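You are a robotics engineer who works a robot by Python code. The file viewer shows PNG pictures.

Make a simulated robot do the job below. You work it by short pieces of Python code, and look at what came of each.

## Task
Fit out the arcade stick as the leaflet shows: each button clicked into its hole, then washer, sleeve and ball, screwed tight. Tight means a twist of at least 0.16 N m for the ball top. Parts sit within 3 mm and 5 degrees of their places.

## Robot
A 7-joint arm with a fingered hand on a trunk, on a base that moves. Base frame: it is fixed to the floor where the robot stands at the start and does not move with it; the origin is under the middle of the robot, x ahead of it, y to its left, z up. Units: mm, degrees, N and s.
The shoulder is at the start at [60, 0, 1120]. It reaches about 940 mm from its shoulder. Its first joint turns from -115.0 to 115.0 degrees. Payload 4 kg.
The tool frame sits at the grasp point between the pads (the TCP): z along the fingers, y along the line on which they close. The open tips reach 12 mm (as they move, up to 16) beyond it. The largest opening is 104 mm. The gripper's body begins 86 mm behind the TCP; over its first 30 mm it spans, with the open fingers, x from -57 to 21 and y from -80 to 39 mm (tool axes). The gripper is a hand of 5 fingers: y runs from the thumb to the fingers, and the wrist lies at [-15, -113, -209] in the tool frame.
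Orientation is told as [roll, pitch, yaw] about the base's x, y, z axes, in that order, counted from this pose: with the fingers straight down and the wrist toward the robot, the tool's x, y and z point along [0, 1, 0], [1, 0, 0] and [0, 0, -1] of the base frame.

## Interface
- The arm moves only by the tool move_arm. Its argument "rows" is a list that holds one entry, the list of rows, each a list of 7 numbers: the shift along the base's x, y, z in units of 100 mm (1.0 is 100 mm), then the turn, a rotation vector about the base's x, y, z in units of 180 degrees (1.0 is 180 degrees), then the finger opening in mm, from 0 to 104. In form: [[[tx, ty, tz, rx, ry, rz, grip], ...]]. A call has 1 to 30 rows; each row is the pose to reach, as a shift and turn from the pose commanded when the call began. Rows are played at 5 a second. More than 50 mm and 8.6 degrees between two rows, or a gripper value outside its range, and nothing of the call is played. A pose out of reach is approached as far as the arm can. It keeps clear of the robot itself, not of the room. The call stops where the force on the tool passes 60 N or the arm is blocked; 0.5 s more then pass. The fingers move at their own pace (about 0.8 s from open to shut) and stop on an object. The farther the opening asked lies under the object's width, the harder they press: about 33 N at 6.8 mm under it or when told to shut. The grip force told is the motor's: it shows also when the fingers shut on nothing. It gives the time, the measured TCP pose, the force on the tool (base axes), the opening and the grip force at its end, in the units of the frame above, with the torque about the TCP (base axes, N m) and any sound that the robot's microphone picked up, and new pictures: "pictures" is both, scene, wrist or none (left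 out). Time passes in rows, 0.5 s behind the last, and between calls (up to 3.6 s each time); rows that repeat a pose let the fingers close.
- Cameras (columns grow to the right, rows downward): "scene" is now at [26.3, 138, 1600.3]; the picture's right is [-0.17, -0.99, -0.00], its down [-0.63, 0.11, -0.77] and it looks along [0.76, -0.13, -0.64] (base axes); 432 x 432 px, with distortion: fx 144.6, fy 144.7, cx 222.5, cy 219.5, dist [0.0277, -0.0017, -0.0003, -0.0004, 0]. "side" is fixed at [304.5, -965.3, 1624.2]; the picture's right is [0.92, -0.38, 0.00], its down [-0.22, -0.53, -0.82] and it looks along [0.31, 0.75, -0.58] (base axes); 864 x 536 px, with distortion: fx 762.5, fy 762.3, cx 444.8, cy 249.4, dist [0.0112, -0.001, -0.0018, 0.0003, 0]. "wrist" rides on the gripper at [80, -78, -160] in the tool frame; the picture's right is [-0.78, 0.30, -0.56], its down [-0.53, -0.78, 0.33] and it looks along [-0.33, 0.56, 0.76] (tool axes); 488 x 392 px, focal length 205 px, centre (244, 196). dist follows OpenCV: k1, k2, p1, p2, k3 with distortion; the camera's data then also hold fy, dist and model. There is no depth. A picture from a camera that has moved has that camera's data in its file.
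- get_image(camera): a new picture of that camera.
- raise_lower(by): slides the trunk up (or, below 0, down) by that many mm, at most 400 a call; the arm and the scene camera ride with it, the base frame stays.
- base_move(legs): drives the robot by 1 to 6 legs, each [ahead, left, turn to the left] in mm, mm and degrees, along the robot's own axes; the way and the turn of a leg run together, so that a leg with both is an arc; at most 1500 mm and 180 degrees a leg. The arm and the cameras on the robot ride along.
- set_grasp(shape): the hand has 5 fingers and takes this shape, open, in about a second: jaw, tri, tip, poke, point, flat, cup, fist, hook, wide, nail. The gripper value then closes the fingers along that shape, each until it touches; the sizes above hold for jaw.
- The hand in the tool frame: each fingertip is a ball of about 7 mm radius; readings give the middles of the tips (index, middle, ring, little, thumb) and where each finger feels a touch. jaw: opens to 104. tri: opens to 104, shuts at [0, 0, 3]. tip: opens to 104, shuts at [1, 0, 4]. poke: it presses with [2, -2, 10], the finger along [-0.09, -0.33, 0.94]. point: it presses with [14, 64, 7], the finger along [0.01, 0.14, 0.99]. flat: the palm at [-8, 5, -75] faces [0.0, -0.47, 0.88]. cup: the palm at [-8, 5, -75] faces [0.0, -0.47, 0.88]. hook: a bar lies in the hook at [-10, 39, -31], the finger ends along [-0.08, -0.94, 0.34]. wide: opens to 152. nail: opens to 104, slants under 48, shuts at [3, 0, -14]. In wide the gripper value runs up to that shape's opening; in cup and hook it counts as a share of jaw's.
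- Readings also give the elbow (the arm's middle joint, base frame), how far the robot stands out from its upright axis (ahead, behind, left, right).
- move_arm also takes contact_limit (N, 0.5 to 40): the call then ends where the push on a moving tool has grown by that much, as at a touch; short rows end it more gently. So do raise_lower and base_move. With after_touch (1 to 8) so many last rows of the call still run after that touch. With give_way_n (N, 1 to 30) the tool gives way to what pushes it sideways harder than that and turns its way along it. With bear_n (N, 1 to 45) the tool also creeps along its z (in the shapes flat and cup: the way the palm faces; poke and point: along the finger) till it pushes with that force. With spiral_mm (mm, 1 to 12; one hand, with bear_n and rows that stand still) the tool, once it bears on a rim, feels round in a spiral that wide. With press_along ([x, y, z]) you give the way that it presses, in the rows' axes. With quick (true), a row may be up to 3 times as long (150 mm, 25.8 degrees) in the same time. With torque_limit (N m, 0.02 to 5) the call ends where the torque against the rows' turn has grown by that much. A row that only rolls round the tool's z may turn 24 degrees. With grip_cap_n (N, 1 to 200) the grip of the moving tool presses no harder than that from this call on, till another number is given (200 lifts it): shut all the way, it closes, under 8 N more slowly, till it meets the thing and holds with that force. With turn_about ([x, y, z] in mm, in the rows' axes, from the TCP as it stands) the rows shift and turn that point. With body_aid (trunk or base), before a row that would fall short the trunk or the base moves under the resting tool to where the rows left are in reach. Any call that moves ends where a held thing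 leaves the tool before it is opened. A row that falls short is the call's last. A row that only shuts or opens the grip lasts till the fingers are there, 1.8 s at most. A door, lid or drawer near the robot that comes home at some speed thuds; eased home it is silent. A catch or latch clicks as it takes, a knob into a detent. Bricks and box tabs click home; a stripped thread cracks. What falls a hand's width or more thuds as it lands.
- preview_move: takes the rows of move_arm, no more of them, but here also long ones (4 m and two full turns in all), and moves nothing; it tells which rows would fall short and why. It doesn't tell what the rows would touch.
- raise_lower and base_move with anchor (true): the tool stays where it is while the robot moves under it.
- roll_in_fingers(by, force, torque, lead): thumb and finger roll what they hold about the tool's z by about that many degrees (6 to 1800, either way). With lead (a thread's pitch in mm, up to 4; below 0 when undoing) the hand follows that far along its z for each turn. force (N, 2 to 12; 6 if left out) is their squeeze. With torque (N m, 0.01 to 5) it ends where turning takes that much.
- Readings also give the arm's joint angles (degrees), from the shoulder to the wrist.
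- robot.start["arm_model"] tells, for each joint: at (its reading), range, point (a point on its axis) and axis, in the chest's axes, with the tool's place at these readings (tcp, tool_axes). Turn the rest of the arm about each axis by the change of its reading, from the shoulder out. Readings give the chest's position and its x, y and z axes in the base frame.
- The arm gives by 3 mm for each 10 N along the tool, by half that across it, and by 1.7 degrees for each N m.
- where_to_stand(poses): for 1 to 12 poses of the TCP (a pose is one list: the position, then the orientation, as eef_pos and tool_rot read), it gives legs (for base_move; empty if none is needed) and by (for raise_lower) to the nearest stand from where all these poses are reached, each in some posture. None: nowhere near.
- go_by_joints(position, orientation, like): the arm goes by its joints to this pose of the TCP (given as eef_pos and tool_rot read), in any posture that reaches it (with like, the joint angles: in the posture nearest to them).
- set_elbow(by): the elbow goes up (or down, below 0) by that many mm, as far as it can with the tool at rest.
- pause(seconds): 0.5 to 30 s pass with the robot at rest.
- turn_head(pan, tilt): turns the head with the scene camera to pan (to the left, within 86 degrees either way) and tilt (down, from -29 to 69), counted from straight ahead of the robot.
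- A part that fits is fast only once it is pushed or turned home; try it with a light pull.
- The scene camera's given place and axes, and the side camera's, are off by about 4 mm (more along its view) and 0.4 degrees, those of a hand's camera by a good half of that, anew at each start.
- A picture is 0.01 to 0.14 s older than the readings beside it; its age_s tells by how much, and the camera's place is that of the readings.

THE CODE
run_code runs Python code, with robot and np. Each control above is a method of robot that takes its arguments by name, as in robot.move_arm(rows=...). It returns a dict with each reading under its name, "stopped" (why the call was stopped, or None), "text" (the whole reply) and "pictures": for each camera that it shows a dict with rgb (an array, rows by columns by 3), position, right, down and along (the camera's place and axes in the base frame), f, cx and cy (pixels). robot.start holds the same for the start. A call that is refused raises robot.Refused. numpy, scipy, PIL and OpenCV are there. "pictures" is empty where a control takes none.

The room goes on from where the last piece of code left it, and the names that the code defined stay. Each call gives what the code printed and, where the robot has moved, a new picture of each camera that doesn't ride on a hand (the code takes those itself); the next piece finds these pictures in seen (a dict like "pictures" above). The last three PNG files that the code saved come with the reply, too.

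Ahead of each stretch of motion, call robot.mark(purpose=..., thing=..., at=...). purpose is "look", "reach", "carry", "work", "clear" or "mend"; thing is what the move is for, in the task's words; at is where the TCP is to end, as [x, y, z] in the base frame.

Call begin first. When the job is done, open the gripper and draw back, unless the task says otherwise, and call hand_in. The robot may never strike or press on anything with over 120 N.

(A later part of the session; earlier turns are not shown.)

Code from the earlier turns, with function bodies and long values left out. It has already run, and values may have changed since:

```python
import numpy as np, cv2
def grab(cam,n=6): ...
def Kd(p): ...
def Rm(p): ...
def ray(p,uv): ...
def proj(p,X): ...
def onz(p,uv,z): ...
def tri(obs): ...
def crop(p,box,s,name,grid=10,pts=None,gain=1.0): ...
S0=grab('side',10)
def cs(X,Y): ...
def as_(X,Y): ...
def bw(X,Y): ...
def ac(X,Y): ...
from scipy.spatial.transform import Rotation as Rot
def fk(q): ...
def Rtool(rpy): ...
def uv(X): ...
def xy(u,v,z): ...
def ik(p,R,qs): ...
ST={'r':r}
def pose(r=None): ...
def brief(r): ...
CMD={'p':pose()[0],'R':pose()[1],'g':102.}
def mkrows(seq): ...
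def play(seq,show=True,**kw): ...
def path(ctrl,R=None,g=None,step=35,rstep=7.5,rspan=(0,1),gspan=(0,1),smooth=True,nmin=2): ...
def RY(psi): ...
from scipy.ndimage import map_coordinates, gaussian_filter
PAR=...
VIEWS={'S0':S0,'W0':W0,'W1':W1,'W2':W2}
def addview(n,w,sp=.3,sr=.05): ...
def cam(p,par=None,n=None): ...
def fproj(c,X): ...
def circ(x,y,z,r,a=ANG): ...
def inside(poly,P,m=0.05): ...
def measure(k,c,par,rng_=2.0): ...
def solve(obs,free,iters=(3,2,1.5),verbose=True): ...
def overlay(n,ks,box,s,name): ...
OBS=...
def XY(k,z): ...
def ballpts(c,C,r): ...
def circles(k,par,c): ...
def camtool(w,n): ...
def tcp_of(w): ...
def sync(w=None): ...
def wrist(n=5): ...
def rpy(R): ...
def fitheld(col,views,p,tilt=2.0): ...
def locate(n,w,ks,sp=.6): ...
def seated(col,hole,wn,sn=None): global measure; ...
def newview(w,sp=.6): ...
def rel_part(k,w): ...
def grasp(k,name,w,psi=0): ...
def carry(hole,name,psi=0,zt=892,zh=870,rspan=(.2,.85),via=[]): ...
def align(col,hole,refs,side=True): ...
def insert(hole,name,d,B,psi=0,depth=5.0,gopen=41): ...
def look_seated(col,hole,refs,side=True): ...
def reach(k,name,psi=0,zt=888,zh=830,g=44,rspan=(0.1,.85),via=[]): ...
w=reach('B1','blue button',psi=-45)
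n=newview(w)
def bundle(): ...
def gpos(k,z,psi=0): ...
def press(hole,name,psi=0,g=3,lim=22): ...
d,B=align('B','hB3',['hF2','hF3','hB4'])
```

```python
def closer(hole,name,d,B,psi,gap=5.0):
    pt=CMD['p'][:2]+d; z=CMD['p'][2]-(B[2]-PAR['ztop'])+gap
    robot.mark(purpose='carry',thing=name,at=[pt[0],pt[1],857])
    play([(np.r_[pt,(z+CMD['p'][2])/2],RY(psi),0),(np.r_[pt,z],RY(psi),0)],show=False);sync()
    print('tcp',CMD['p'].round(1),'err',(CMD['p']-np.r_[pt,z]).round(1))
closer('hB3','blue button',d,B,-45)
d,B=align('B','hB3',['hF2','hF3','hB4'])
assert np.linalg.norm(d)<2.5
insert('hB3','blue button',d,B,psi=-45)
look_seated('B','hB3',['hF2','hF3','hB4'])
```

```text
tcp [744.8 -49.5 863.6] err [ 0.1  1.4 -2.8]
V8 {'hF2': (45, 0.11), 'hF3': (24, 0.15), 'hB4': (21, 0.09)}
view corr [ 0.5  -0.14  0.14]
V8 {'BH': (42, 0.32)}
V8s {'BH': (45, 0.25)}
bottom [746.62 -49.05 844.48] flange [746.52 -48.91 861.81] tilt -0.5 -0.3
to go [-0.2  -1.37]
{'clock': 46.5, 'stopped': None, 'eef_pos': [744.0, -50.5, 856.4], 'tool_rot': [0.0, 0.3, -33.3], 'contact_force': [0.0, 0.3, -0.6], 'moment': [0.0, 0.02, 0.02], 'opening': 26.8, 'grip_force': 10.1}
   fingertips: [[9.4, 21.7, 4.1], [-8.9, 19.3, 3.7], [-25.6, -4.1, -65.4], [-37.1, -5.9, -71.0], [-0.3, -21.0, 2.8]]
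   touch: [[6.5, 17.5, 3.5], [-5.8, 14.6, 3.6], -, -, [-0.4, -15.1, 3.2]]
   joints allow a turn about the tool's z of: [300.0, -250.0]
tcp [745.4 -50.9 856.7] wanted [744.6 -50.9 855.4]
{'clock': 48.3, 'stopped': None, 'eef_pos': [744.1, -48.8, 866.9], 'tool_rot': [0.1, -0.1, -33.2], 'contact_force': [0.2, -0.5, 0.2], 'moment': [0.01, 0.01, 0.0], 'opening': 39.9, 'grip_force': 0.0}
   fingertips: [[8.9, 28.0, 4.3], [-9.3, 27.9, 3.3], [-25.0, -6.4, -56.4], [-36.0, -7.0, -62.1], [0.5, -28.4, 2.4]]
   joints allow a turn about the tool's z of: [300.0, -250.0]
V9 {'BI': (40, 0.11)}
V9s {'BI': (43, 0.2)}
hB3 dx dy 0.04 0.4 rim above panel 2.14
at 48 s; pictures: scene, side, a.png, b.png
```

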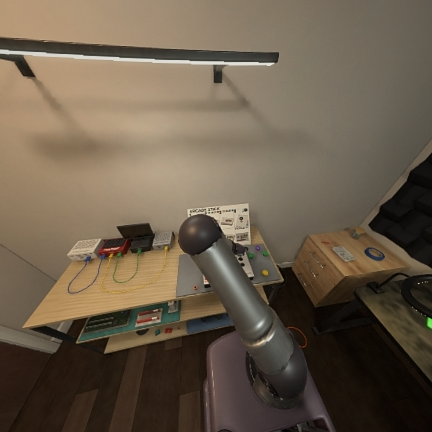

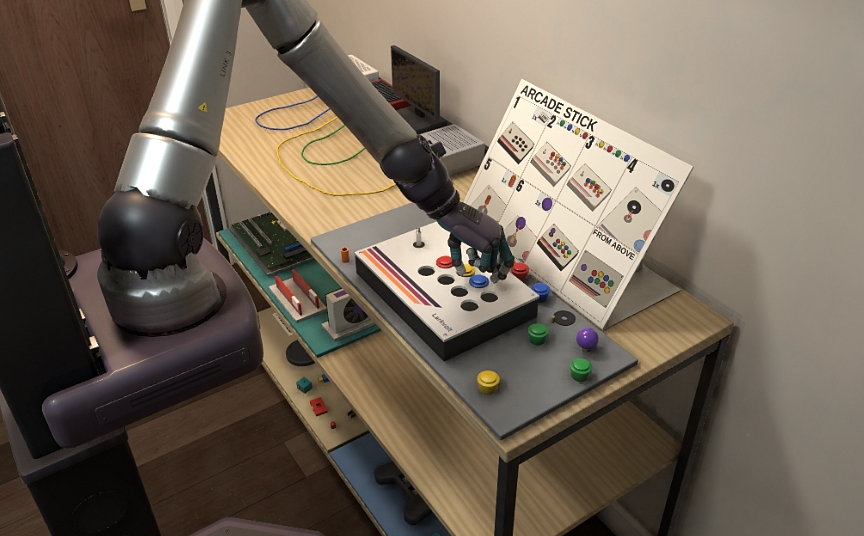

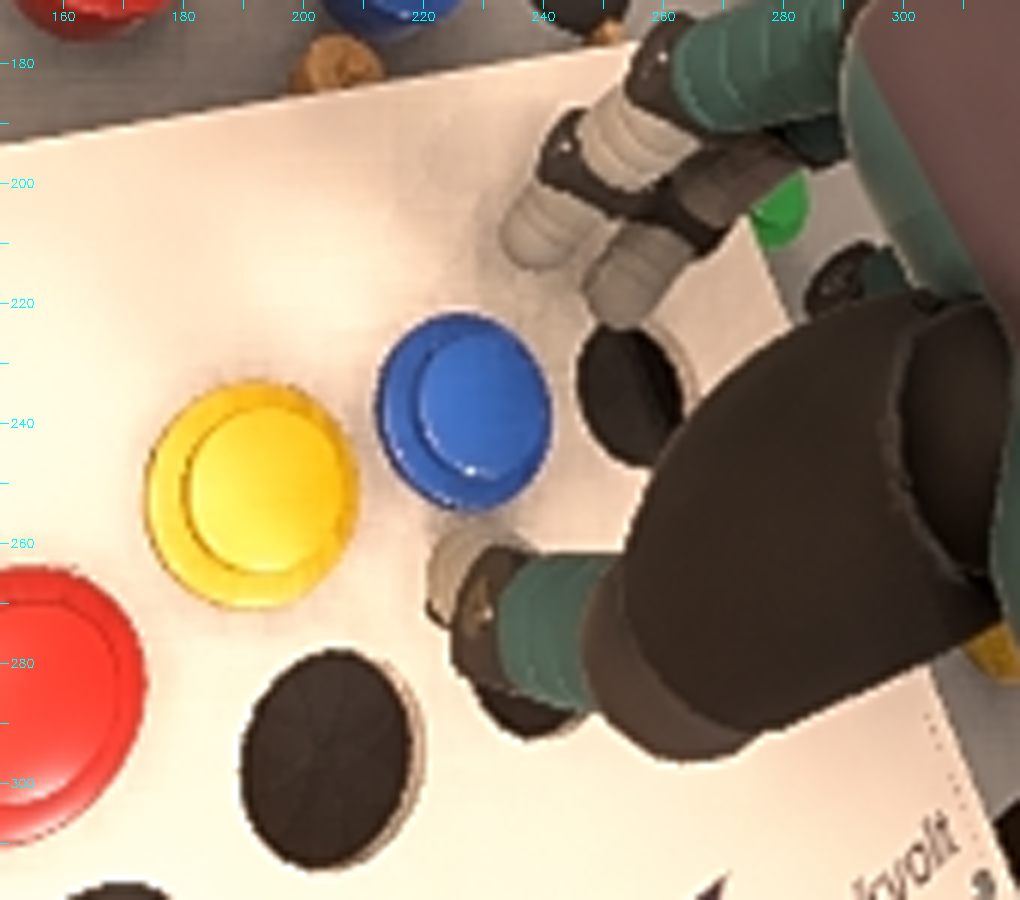

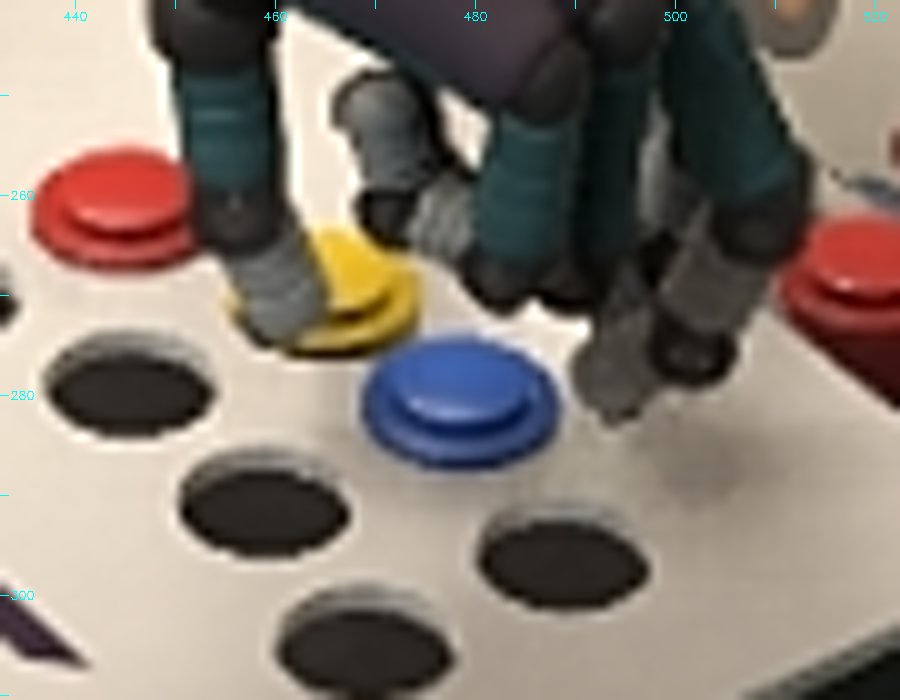

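```python
crop(VIEWS['V9'],(100,110,290,220),6,'c.png')
ok=press('hB3','blue button',psi=-45);print(ok)
w=wrist();crop(w,(0,0,488,392),2,'a.png',grid=20);crop(VIEWS['V7'],(120,120,290,220),7,'b.png')
```

```text
{'clock': 51.9, 'stopped': "stopped in row 9: the force on the tool changed by as much as was asked; the commanded pose now lies on the row's line, as far along as the tool got", 'eef_pos': [745.8, -49.5, 862.8], 'tool_rot': [-0.4, -0.5, -33.2], 'contact_force': [-2.3, 0.7, 5.4], 'moment': [-0.03, -0.04, 0.0], 'opening': 3.3, 'grip_force': 0.1}
   fingertips: [[8.2, 8.1, 4.3], [-9.2, 9.4, 4.2], [-24.8, -6.8, -54.7], [-36.0, -7.0, -62.1], [0.6, -11.1, 3.3]]
   touch: [[4.9, 8.9, 12.0], [-9.0, 6.6, 11.9], -, -, [-3.1, -12.6, 12.1]]
   joints allow a turn about the tool's z of: [300.0, -250.0]
   heard: snap
   stopped in row 9: the force on the tool changed by as much as was asked; the commanded pose now lies on the row's line, as far along as the tool got
tcp [747.  -49.5 860.7]
True
at 52 s; pictures: scene, side, c.png, a.png, b.png
```

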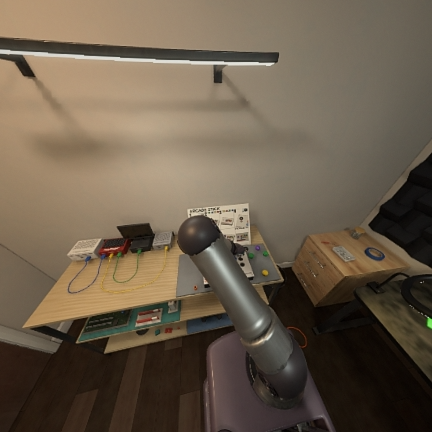

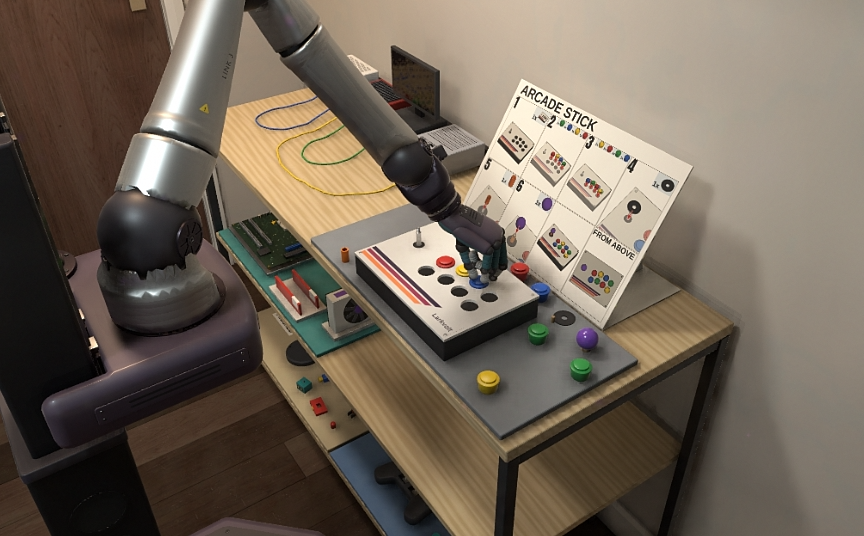

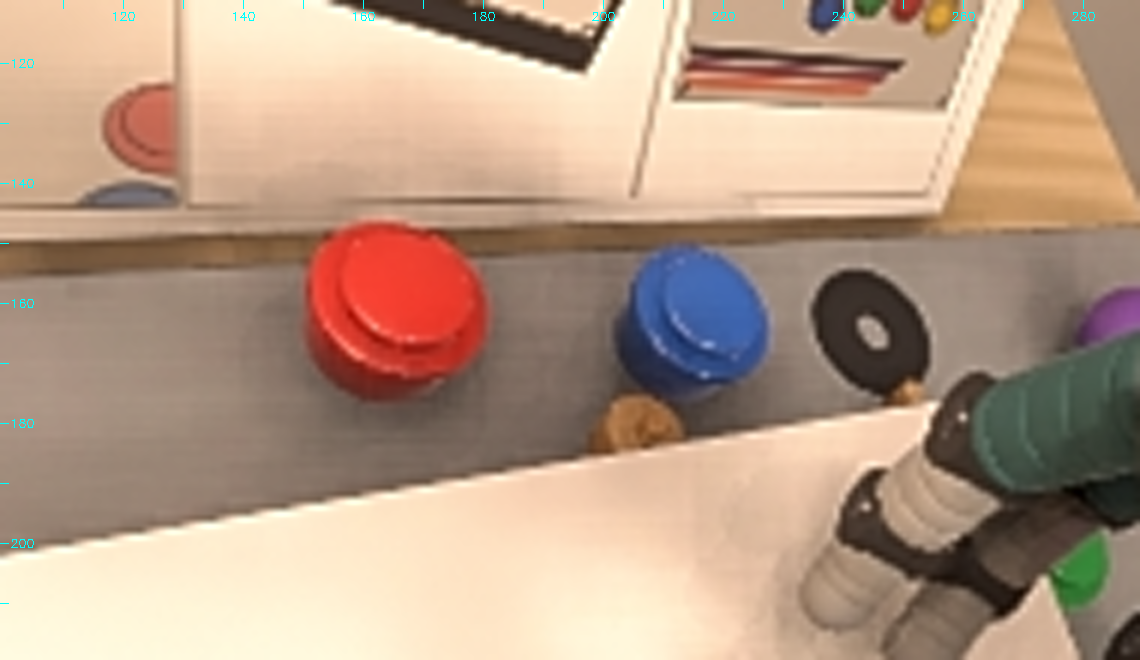

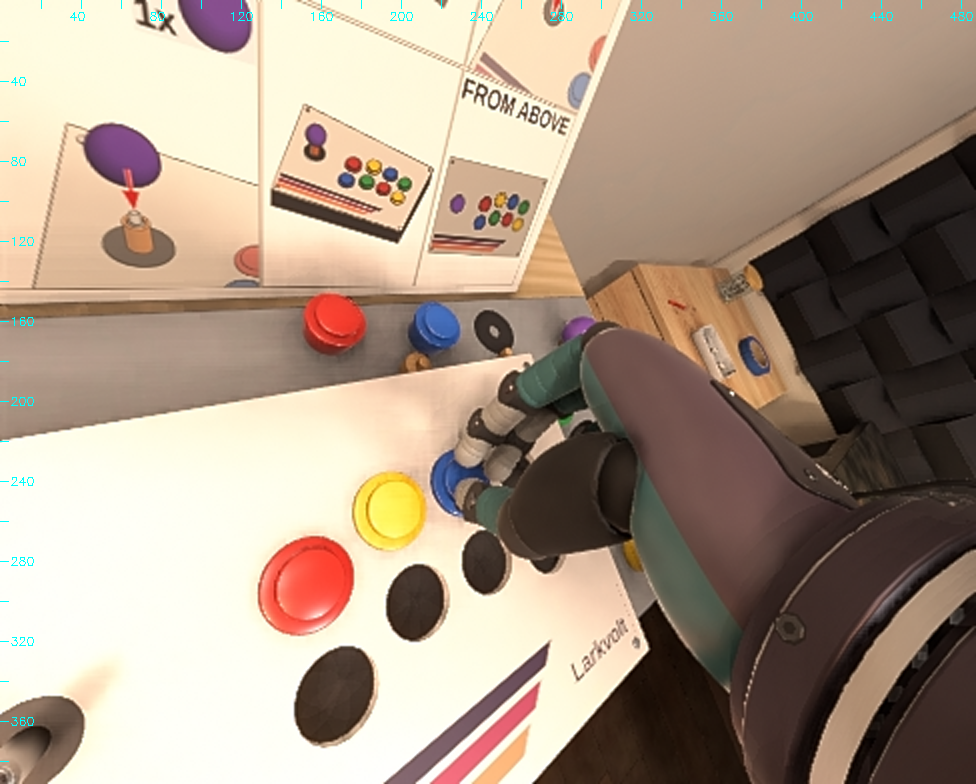

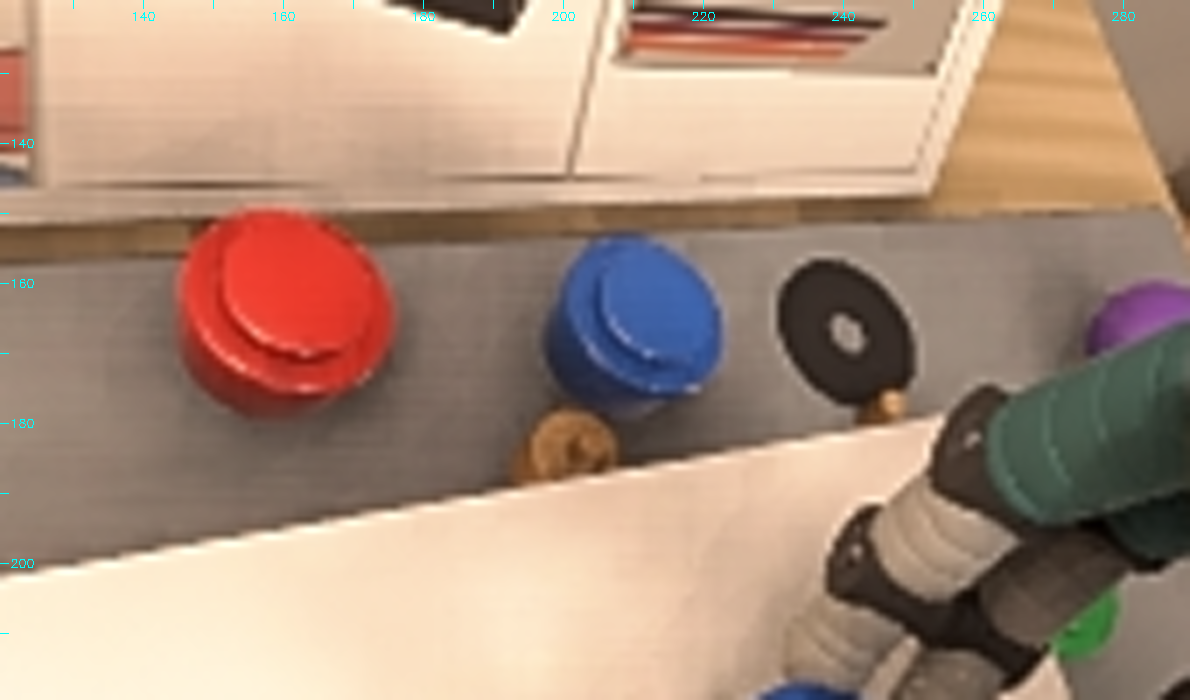

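```python
w=reach('G2','green button',psi=-45)
grasp('G2','green button',w,psi=-45)
carry('hB4','green button',psi=-45,zh=869)
d,B=align('G','hB4',['hF2','hF3','hF4'])
```

```text
{'clock': 54.6, 'stopped': None, 'eef_pos': [819.6, -262.2, 830.9], 'tool_rot': [0.1, 0.2, -32.7], 'contact_force': [-0.3, -0.5, 0.7], 'moment': [0.02, -0.02, 0.02], 'opening': 42.7, 'grip_force': 0.0}
   fingertips: [[8.2, 28.6, 3.7], [-9.1, 28.3, 5.0], [-24.8, -6.8, -54.7], [-36.0, -7.0, -62.1], [0.2, -29.6, 2.8]]
   joints allow a turn about the tool's z of: [320.0, -190.0]
tcp [ 819.7 -263.2  829.2] err [-0.4 -0.3 -0.8] [ -0.07   0.19 -32.76]
V10 {'G2_t': (58, 0.22)}
seen offset [-1.4  -0.12  0.  ]
{'clock': 56.6, 'stopped': None, 'eef_pos': [817.5, -263.3, 814.1], 'tool_rot': [-0.2, 0.2, -33.2], 'contact_force': [0.1, -0.7, -0.1], 'moment': [0.01, -0.04, 0.0], 'opening': 28.2, 'grip_force': 7.1}
   fingertips: [[8.3, 21.0, 4.1], [-8.3, 19.5, 4.0], [-25.0, -7.0, -57.0], [-36.7, -8.5, -63.5], [-0.3, -22.6, 3.3]]
   touch: [[7.1, 16.0, 2.2], [-6.3, 15.0, 2.3], -, -, [1.0, -15.7, 1.7]]
   joints allow a turn about the tool's z of: [320.0, -180.0]
tcp [ 817.6 -261.2  812.9] err [-1.1  1.8 -0.4]
{'clock': 59.1, 'stopped': None, 'eef_pos': [746.9, -92.2, 869.5], 'tool_rot': [0.2, -0.3, -33.1], 'contact_force': [0.5, 0.1, -0.2], 'moment': [0.0, 0.03, -0.01], 'opening': 26.8, 'grip_force': 9.3}
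   fingertips: [[8.5, 19.4, 4.5], [-8.8, 19.8, 2.9], [-24.7, -3.9, -66.0], [-36.7, -5.2, -69.5], [0.4, -21.2, 2.1]]
   touch: [[7.3, 16.6, 1.3], [-6.1, 15.8, 3.9], -, -, [-0.1, -15.7, 1.5]]
   joints allow a turn about the tool's z of: [300.0, -250.0]
tcp [746.6 -91.1 869.3] err [ 0.1 -0.9  0.3] [  0.08  -0.23 -33.16]
V11 {'hF2': (32, 0.11), 'hF3': (35, 0.1), 'hF4': (31, 0.1)}
view corr [ 1.11 -0.78  0.31]
V11 {'GH': (42, 0.12)}
V11s {'GH': (29, 0.19)}
bottom [749.63 -91.2  850.99] flange [749.23 -91.38 868.32] tilt 0.6 -1.3
to go [-2.9   1.22]
at 59 s; pictures: scene, side, a.png, b.png
```

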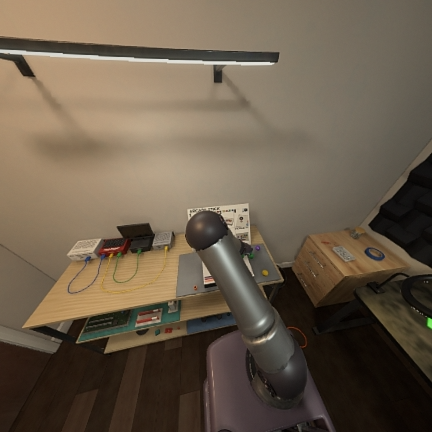

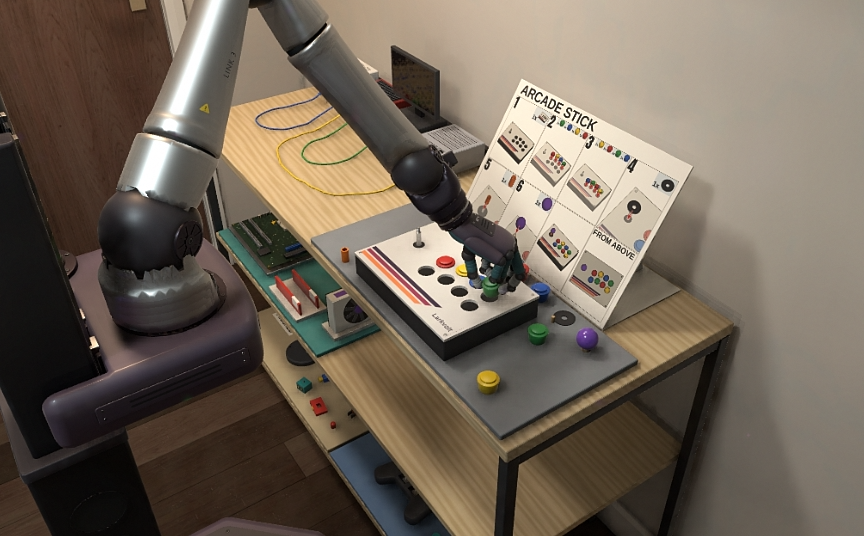

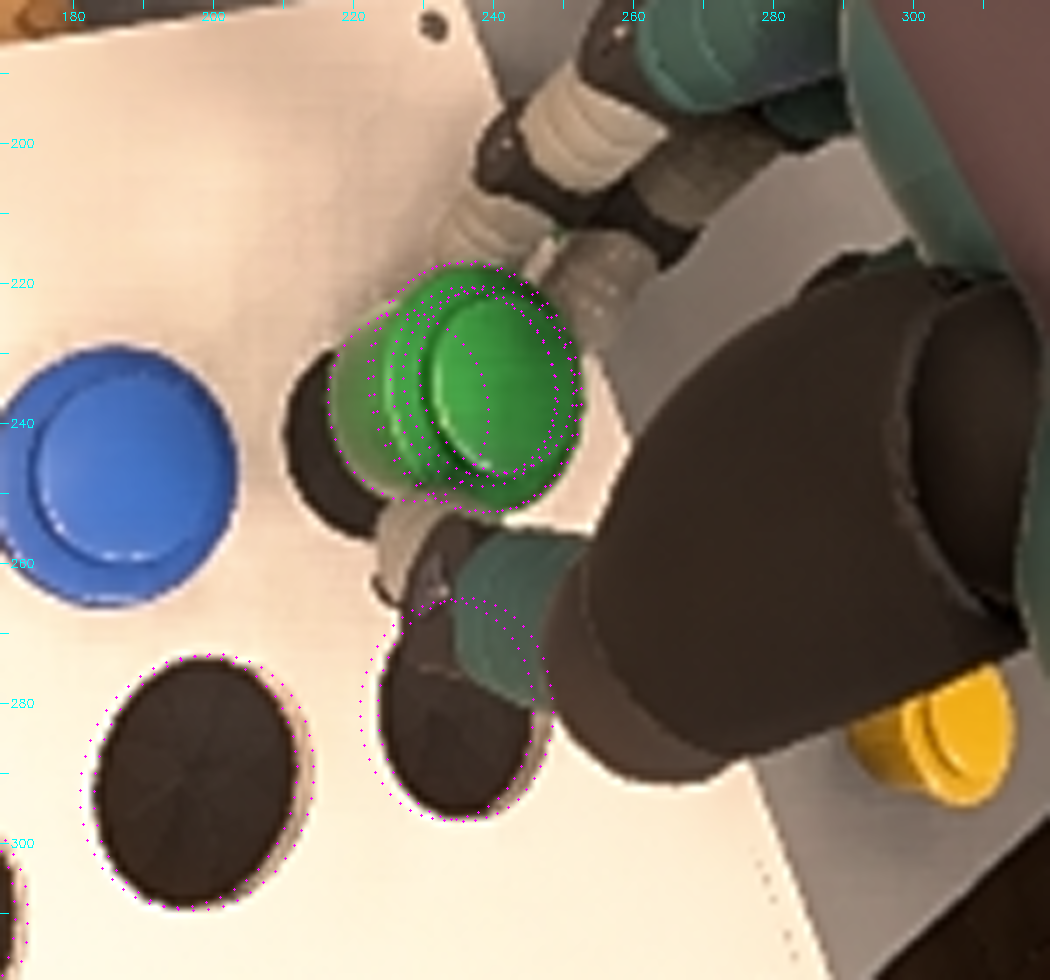

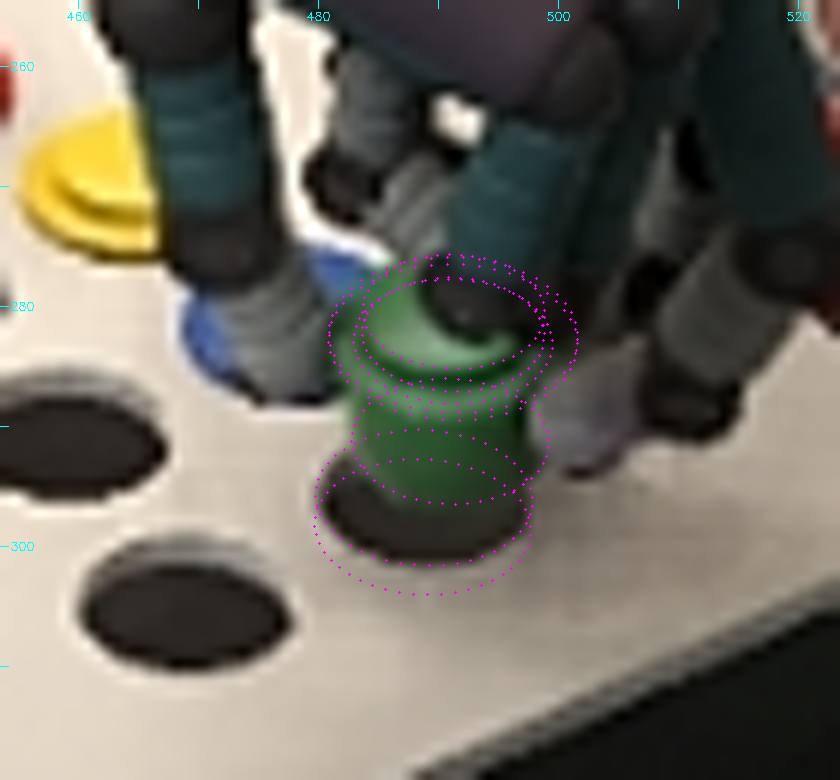

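```python
_c2=circles;_m2=measure
PAR['rd'],PAR['hd']=12.0,21.5
def circles(k,par,c):
    L=_c2(k,par,c)
    if len(L)==6:
        x,y=par[k+'x'],par[k+'y'];z=par.get(k+'z',par['zmat'])
        X=circ(x,y,z+par['hd'],par['rd'])
        if k+'tx' in par:
            C=np.array([x,y,z+par['hb']]);X=(X-C)@Rot.from_rotvec(np.radians([par[k+'tx'],par[k+'ty'],0])).as_matrix().T+C
        L=L+[X]
    return L
def measure(k,c,par,rng_=2.0):
    global circles
    cc=circles;circles=_c2
    try: out=_m2(k,c,par,rng_)
    finally: circles=cc
    L=circles(k,par,c)
    if len(L)==7 and c['f']<300:
        X=L[6];C=X.mean(0);Pj=fproj(c,X);dc=c['position']-C;dc[2]=0;dc/=np.linalg.norm(dc)
        t=np.roll(Pj,-1,0)-np.roll(Pj,1,0);N=np.c_[t[:,1],-t[:,0]];N/=np.linalg.norm(N,axis=1)[:,None]
        lum=c['rgb'].astype(float).mean(2);s=np.arange(-rng_-1,rng_+1.01,.1)
        for i in np.where(((X-C)/par['rd'])@dc>0.45)[0]:
            Q=Pj[i]+np.outer(s,N[i]);f=map_coordinates(lum,[Q[:,1],Q[:,0]],order=1)
            g=gaussian_filter(f[20:]+f[:-20]-2*f[10:-10],3);m=g.argmax()
            if 1<m<len(g)-2 and g[m]>6: out+= [(6,i,Pj[i]+s[m+10]*N[i],N[i])]*2
    return out
# calibrate the dark line on upright buttons
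solve({'W2':['Y1','R1','G1'],'Wa':['R1','Y2','G1'],'V4':['B1','G2'],'Wh':['Y1']},['rd','hd'],iters=(2,1.5));print(PAR['rd'],PAR['hd'])
p=CMD['p']+[1.1,-.8,.3]
for vs in (['V11'],['V11','V11s']): B,F=fitheld('G',vs,p+[0,0,.8],5)
overlay('V11',['GH'],(200,200,280,280),12,'a.png');overlay('V11s',['GH','hB4'],(465,265,515,310),16,'b.png')
```

```text
W2 {'Y1': (88, 0.1), 'R1': (87, 0.1), 'G1': (73, 0.1)}
Wa {'R1': (94, 0.1), 'Y2': (91, 0.1), 'G1': (76, 0.1)}
V4 {'B1': (92, 0.1), 'G2': (89, 0.1)}
Wh {'Y1': (91, 0.11)}
12.023224727780203 21.211546524332416
V11 {'GH': (80, 0.11)}
bottom [749.92 -91.28 850.31] flange [748.65 -92.55 867.55] tilt 4.2 -4.2
V11 {'GH': (81, 0.12)}
V11s {'GH': (30, 0.27)}
bottom [750.11 -90.77 851.07] flange [748.65 -92.08 868.29] tilt 4.3 -4.8
at 59 s; pictures: a.png, b.png
```

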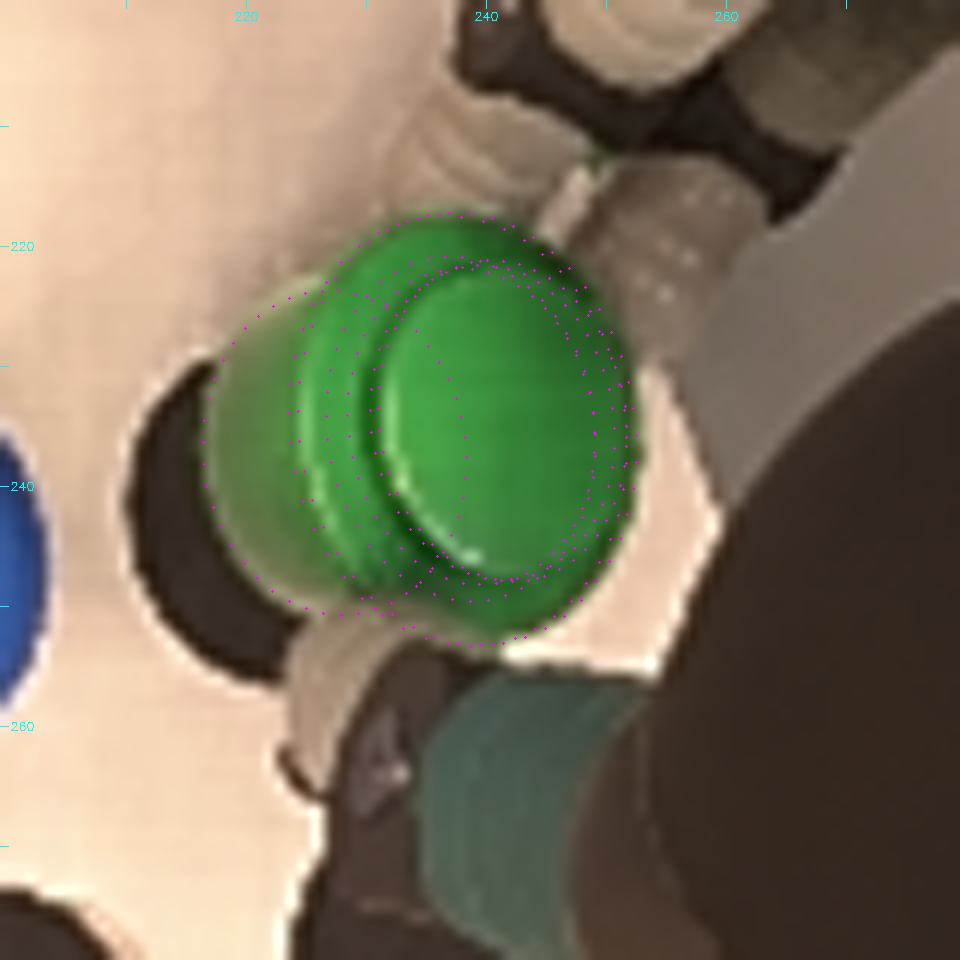

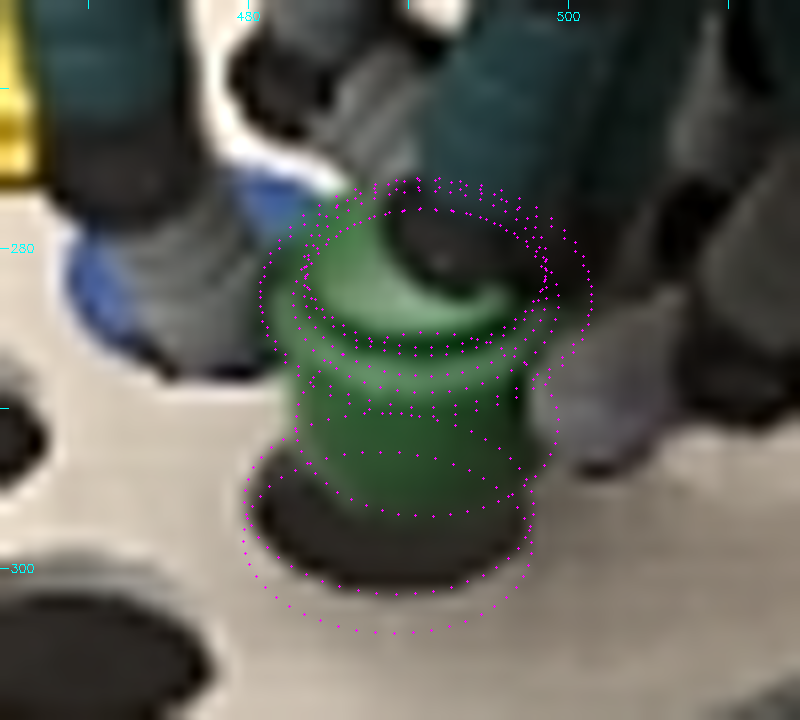

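```python
def align(col,hole,refs,side=True):
    w=wrist();s=grab('side',4);n=newview(w);VIEWS[n+'s']=s
    solve({n:refs},[n+'_%d'%i for i in range(6)],iters=(3,2,1.5))
    corr=np.array([PAR[n+'_%d'%i] for i in range(3)]);print('view corr',corr.round(2))
    B,F=fitheld(col,[n,n+'s'] if side else [n],w['tp']+corr+[0,0,.8],5)
    tilt=np.array([PAR[col+'Htx'],PAR[col+'Hty'],0])
    print('to go',(XY(hole,0)-B)[:2].round(2))
    overlay(n,[col+'H']+refs,(170,180,320,320),7,'a.png')
    u,v=proj(s,XY(hole,850))[0].astype(int);overlay(n+'s',[col+'H',hole],(u-35,v-35,u+35,v+30),12,'b.png')
    sync(w);return dict(B=B,tilt=tilt,p=w['tp']+corr,R=w['tR'],corr=corr)
def target(hole,A,gap):
    k=0.9 if np.linalg.norm(A['tilt'])>2.0 else 0.0
    Rc=Rot.from_rotvec(np.radians(-k*A['tilt'])).as_matrix()
    return XY(hole,PAR['ztop']+gap)+Rc@(A['p']-A['B'])-A['corr'],Rc@A['R']
def closer(hole,name,A,gap=5.5):
    p,R=target(hole,A,gap)
    robot.mark(purpose='carry',thing=name,at=list(p-[0,0,gap+5]))
    play(path([p],R=R,g=0,step=5,rstep=4),show=False);sync()
    print('tcp',CMD['p'].round(1),'err',(CMD['p']-p).round(1))
def insert(hole,name,A,psi=0,depth=5.0,gopen=41):
    p,R=target(hole,A,-depth)
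    robot.mark(purpose='carry',thing=name,at=list(p))
    n=max(3,int(np.ceil((CMD['p'][2]-p[2])/3.6)));zs=np.linspace(CMD['p'][2],p[2],n+1)[1:]
    r=play([(np.r_[p[:2],z],R,0) for z in zs],contact_limit=3)
    sync();print('tcp',CMD['p'].round(1),'wanted',p.round(1))
    assert CMD['p'][2]<p[2]+4.0,'stopped high'
    p=CMD['p'].copy();q=gpos(hole,868,psi)
    robot.mark(purpose='work',thing=name,at=list(q))
    r=play([(p,CMD['R'],gopen),(p+[0,0,4],CMD['R'],gopen),(q,RY(psi),gopen)],show=False)
    sync()
A=align('G','hB4',['hF2','hF3','hF4'])
closer('hB4','green button',A)
A=align('G','hB4',['hF2','hF3','hF4'])
```

```text
V12 {'hF2': (32, 0.11), 'hF3': (35, 0.1), 'hF4': (31, 0.1)}
view corr [ 1.11 -0.79  0.3 ]
V12 {'GH': (80, 0.11)}
V12s {'GH': (29, 0.21)}
bottom [750.38 -90.83 850.99] flange [748.73 -92.13 868.19] tilt 4.3 -5.5
to go [-3.76  0.81]
tcp [744.  -88.1 864.6] err [-0.5  1.  -0.6]
V13 {'hF2': (45, 0.1), 'hF3': (50, 0.1), 'hF4': (26, 0.12)}
view corr [ 1.26 -0.71 -0.31]
V13 {'GH': (68, 0.1)}
V13s {'GH': (45, 0.29)}
bottom [746.33 -88.6  845.68] flange [746.1  -88.85 863.01] tilt 0.8 -0.7
to go [ 0.3  -1.42]
at 60 s; pictures: scene, side, a.png, b.png
```

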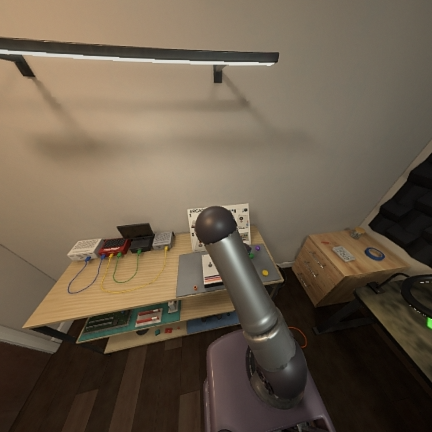

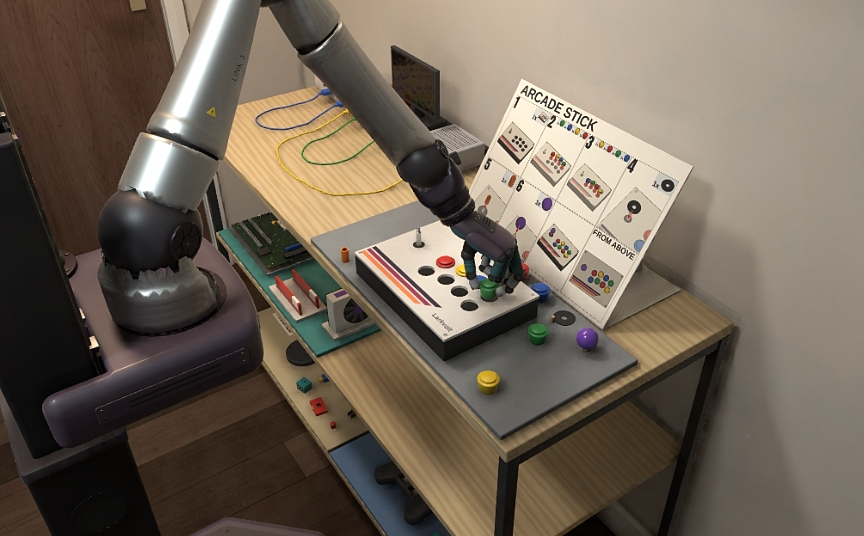

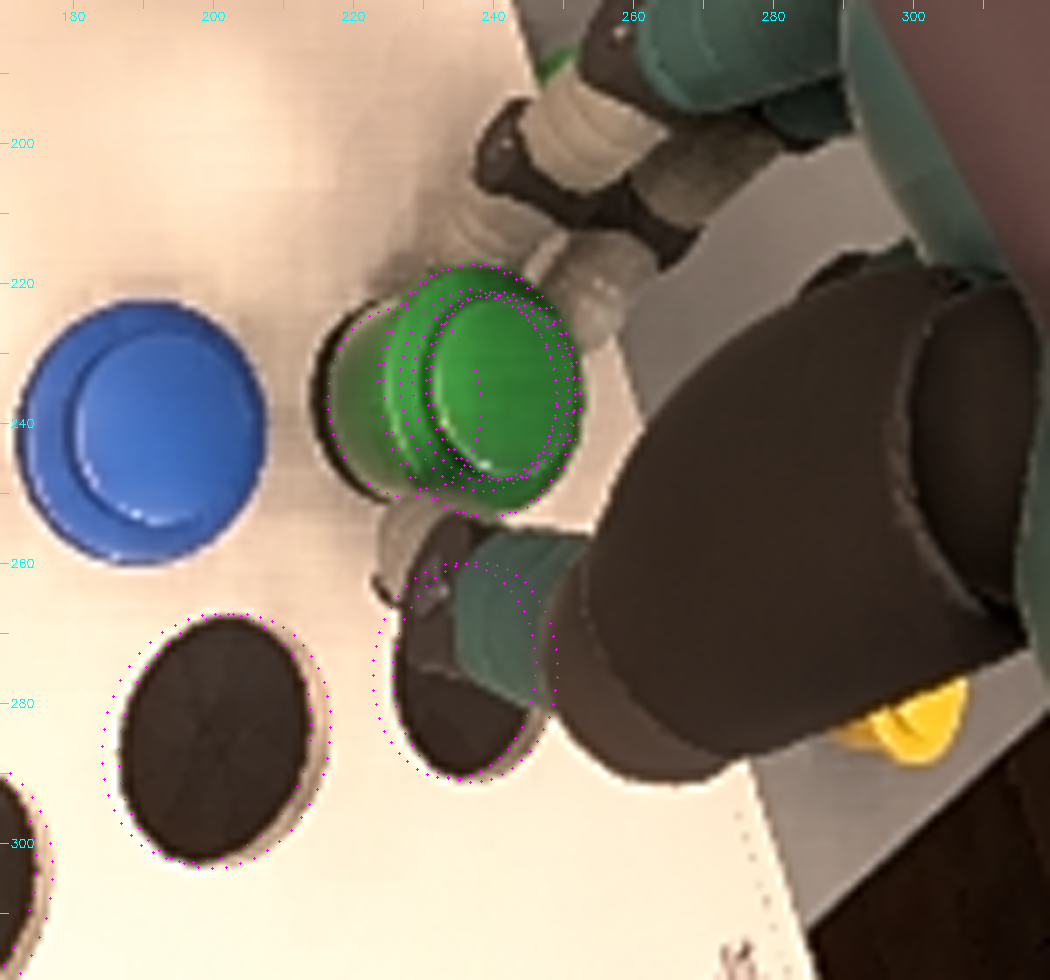

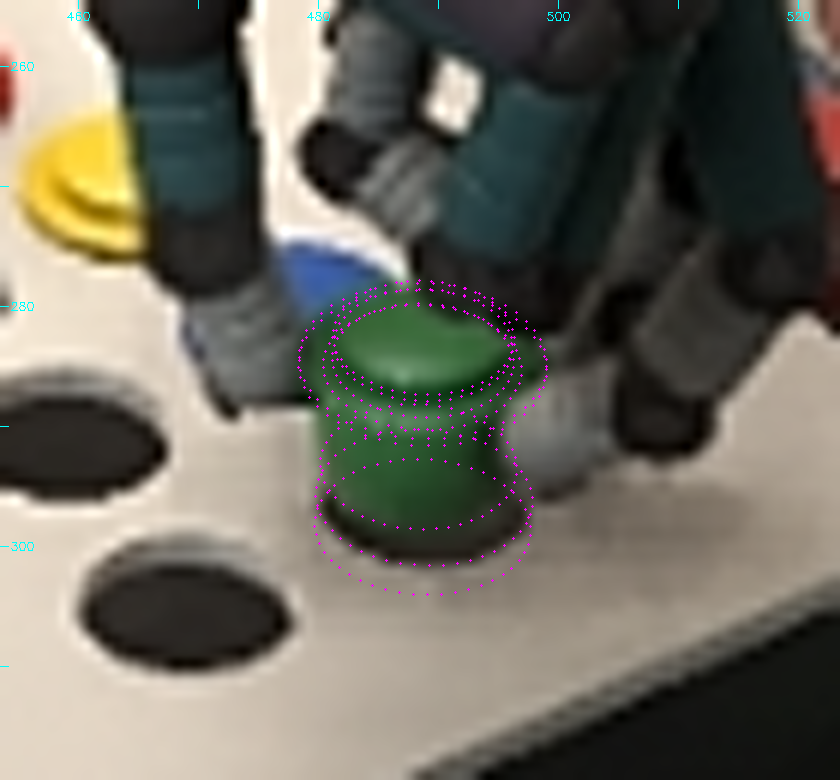

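```python
def rim(col,hole): return PAR[col+'Iz']+PAR['hb']-PAR['ztop']
insert('hB4','green button',A,psi=-45)
look_seated('G','hB4',['hF2','hF3','hF4'])
assert rim('G','hB4')<3.5
ok=press('hB4','green button',psi=-45);print(ok)
```

```text
{'clock': 60.9, 'stopped': None, 'eef_pos': [744.7, -89.0, 857.6], 'tool_rot': [-5.6, 2.0, -33.2], 'contact_force': [-0.1, 0.1, -0.4], 'moment': [0.02, 0.0, 0.0], 'opening': 26.8, 'grip_force': 9.1}
   fingertips: [[8.5, 19.4, 4.5], [-8.8, 19.8, 2.9], [-24.7, -3.9, -66.0], [-36.7, -5.2, -69.5], [-1.2, -20.3, 3.7]]
   touch: [[7.4, 15.9, 1.3], [-6.2, 15.0, 1.6], -, -, [-0.1, -16.4, 1.7]]
   joints allow a turn about the tool's z of: [300.0, -250.0]
tcp [746.1 -89.8 853.9] wanted [744.3 -89.5 855.2]
V14 {'GI': (71, 0.21)}
V14s {'GI': (42, 0.1)}
hB4 dx dy -0.28 -0.48 rim above panel 2.35
{'clock': 67.0, 'stopped': "stopped in row 8: the force on the tool changed by as much as was asked; the commanded pose now lies on the row's line, as far along as the tool got", 'eef_pos': [745.6, -89.4, 862.2], 'tool_rot': [0.4, -0.9, -33.1], 'contact_force': [-2.9, 0.4, 4.1], 'moment': [-0.02, 0.05, 0.01], 'opening': 3.2, 'grip_force': 0.0}
   fingertips: [[8.0, 6.3, 4.5], [-8.1, 7.5, 3.7], [-25.2, -6.5, -55.5], [-37.0, -8.1, -61.8], [0.0, -10.5, 3.5]]
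   touch: [[4.8, 8.6, 11.6], [-9.8, 5.4, 11.8], -, -, [-2.8, -12.3, 10.9]]
   joints allow a turn about the tool's z of: [300.0, -250.0]
   heard: snap
   stopped in row 8: the force on the tool changed by as much as was asked; the commanded pose now lies on the row's line, as far along as the tool got
tcp [746.6 -89.4 860. ]
True
at 67 s; pictures: scene, side, a.png, b.png
```

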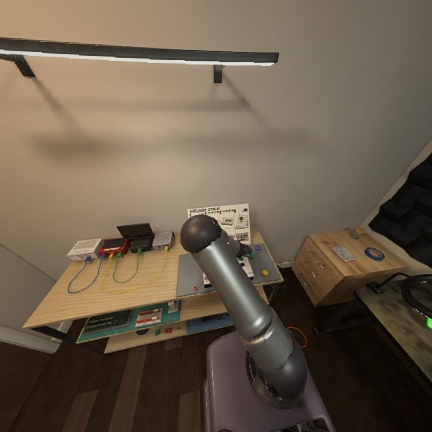

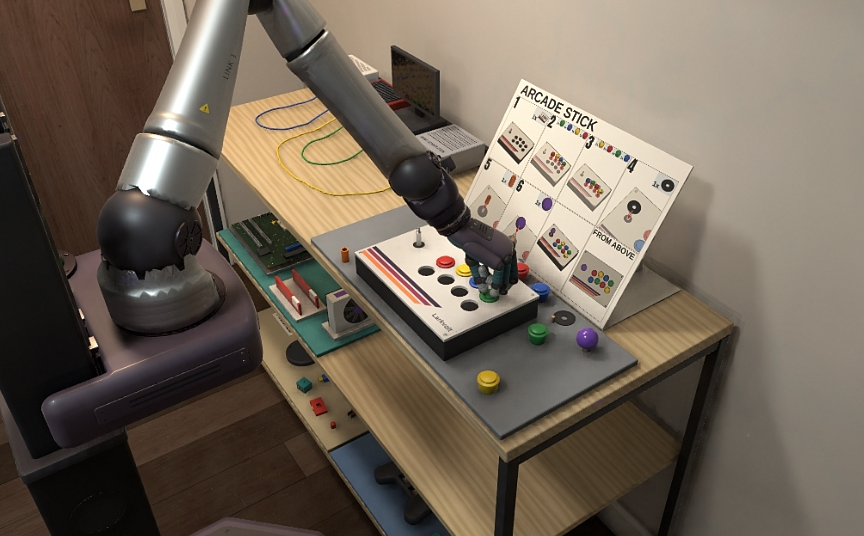

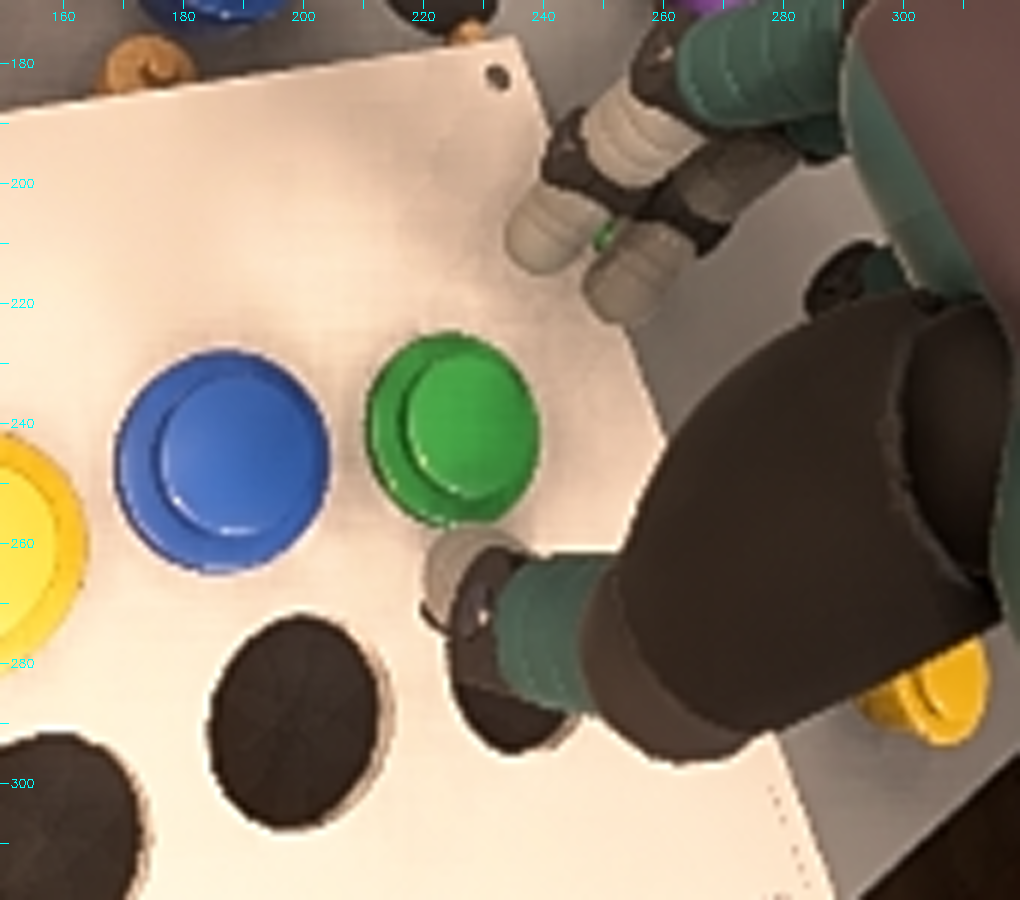

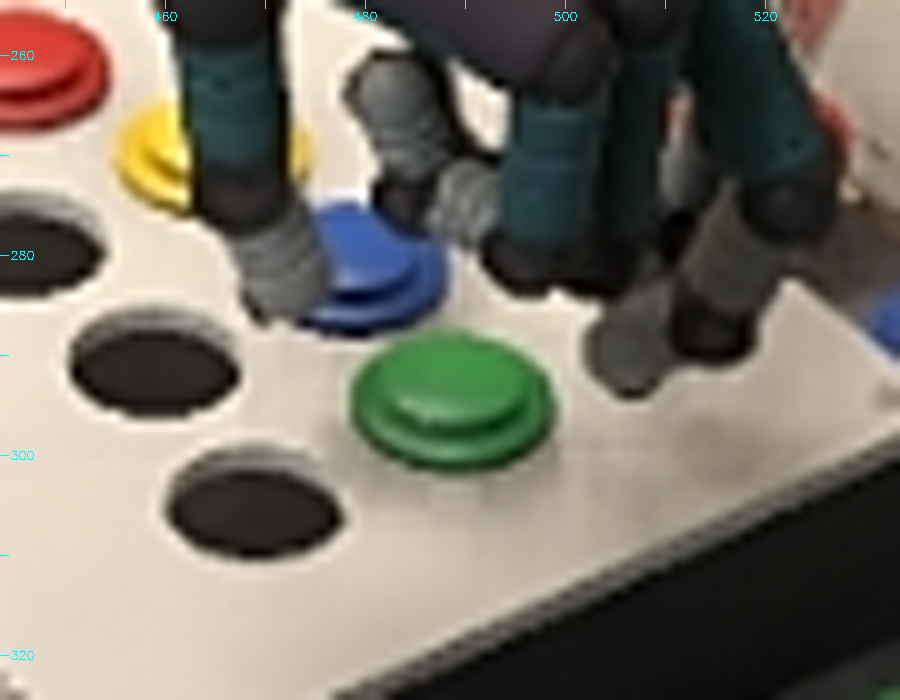

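```python
PAR['R2x'],PAR['R2y'],PAR['B2x'],PAR['B2y']=847.5,-6,854,-70.5
solve({'V7':['R2','B2'],'V9':['R2','B2'],'V12':['R2','B2'],'S0':['R2','B2']},['R2x','R2y','B2x','B2y'],iters=(4,3,1.5))
print(uv(XY('R2',0)),uv(XY('B2',0)))
# knuckles
w=VIEWS['V14'];s=cam(VIEWS['V14s']);p,R=w['tp'],w['tR']
for nm,px,xt in [('littlePIP',(497,281),-42),('littleDIP',(484,275),-39),('ringPIP',(504,282),-27),('midDIP',(514.5,287),-9),('midPIP',(522.5,275),-9),('thumbIP',(467,275),0)]:
    o,v=ray(s,px);o=R.T@(o-p);v=R.T@v;print(nm,(o+v*(xt-o[0])/v[0]).round(0))
c9=cam(VIEWS['V9'],PAR,'V9');c12=cam(VIEWS['V12'],PAR,'V12');s0=cam(S0)
crop(c9,(100,20,300,200),6,'a.png');crop(S0,(500,200,640,340),8,'b.png');crop(c12,(70,30,270,210),6,'c.png')
```

```text
V7 {'R2': (91, 0.1), 'B2': (92, 0.19)}
V9 {'R2': (94, 0.1), 'B2': (94, 0.19)}
V12 {'R2': (87, 0.11), 'B2': (88, 0.11)}
S0 {'R2': (52, 0.2), 'B2': (44, 0.11)}
[ 828.27269814 -180.20766088    0.        ] [ 820.20726337 -246.20743135    0.        ]
littlePIP [-42.  15. -35.]
littleDIP [-39.  -6. -42.]
ringPIP [-27.  24. -23.]
midDIP [-9. 40. -2.]
midPIP [ -9.  51. -28.]
thumbIP [ -0. -38.  -8.]
at 67 s; pictures: a.png, b.png, c.png
```

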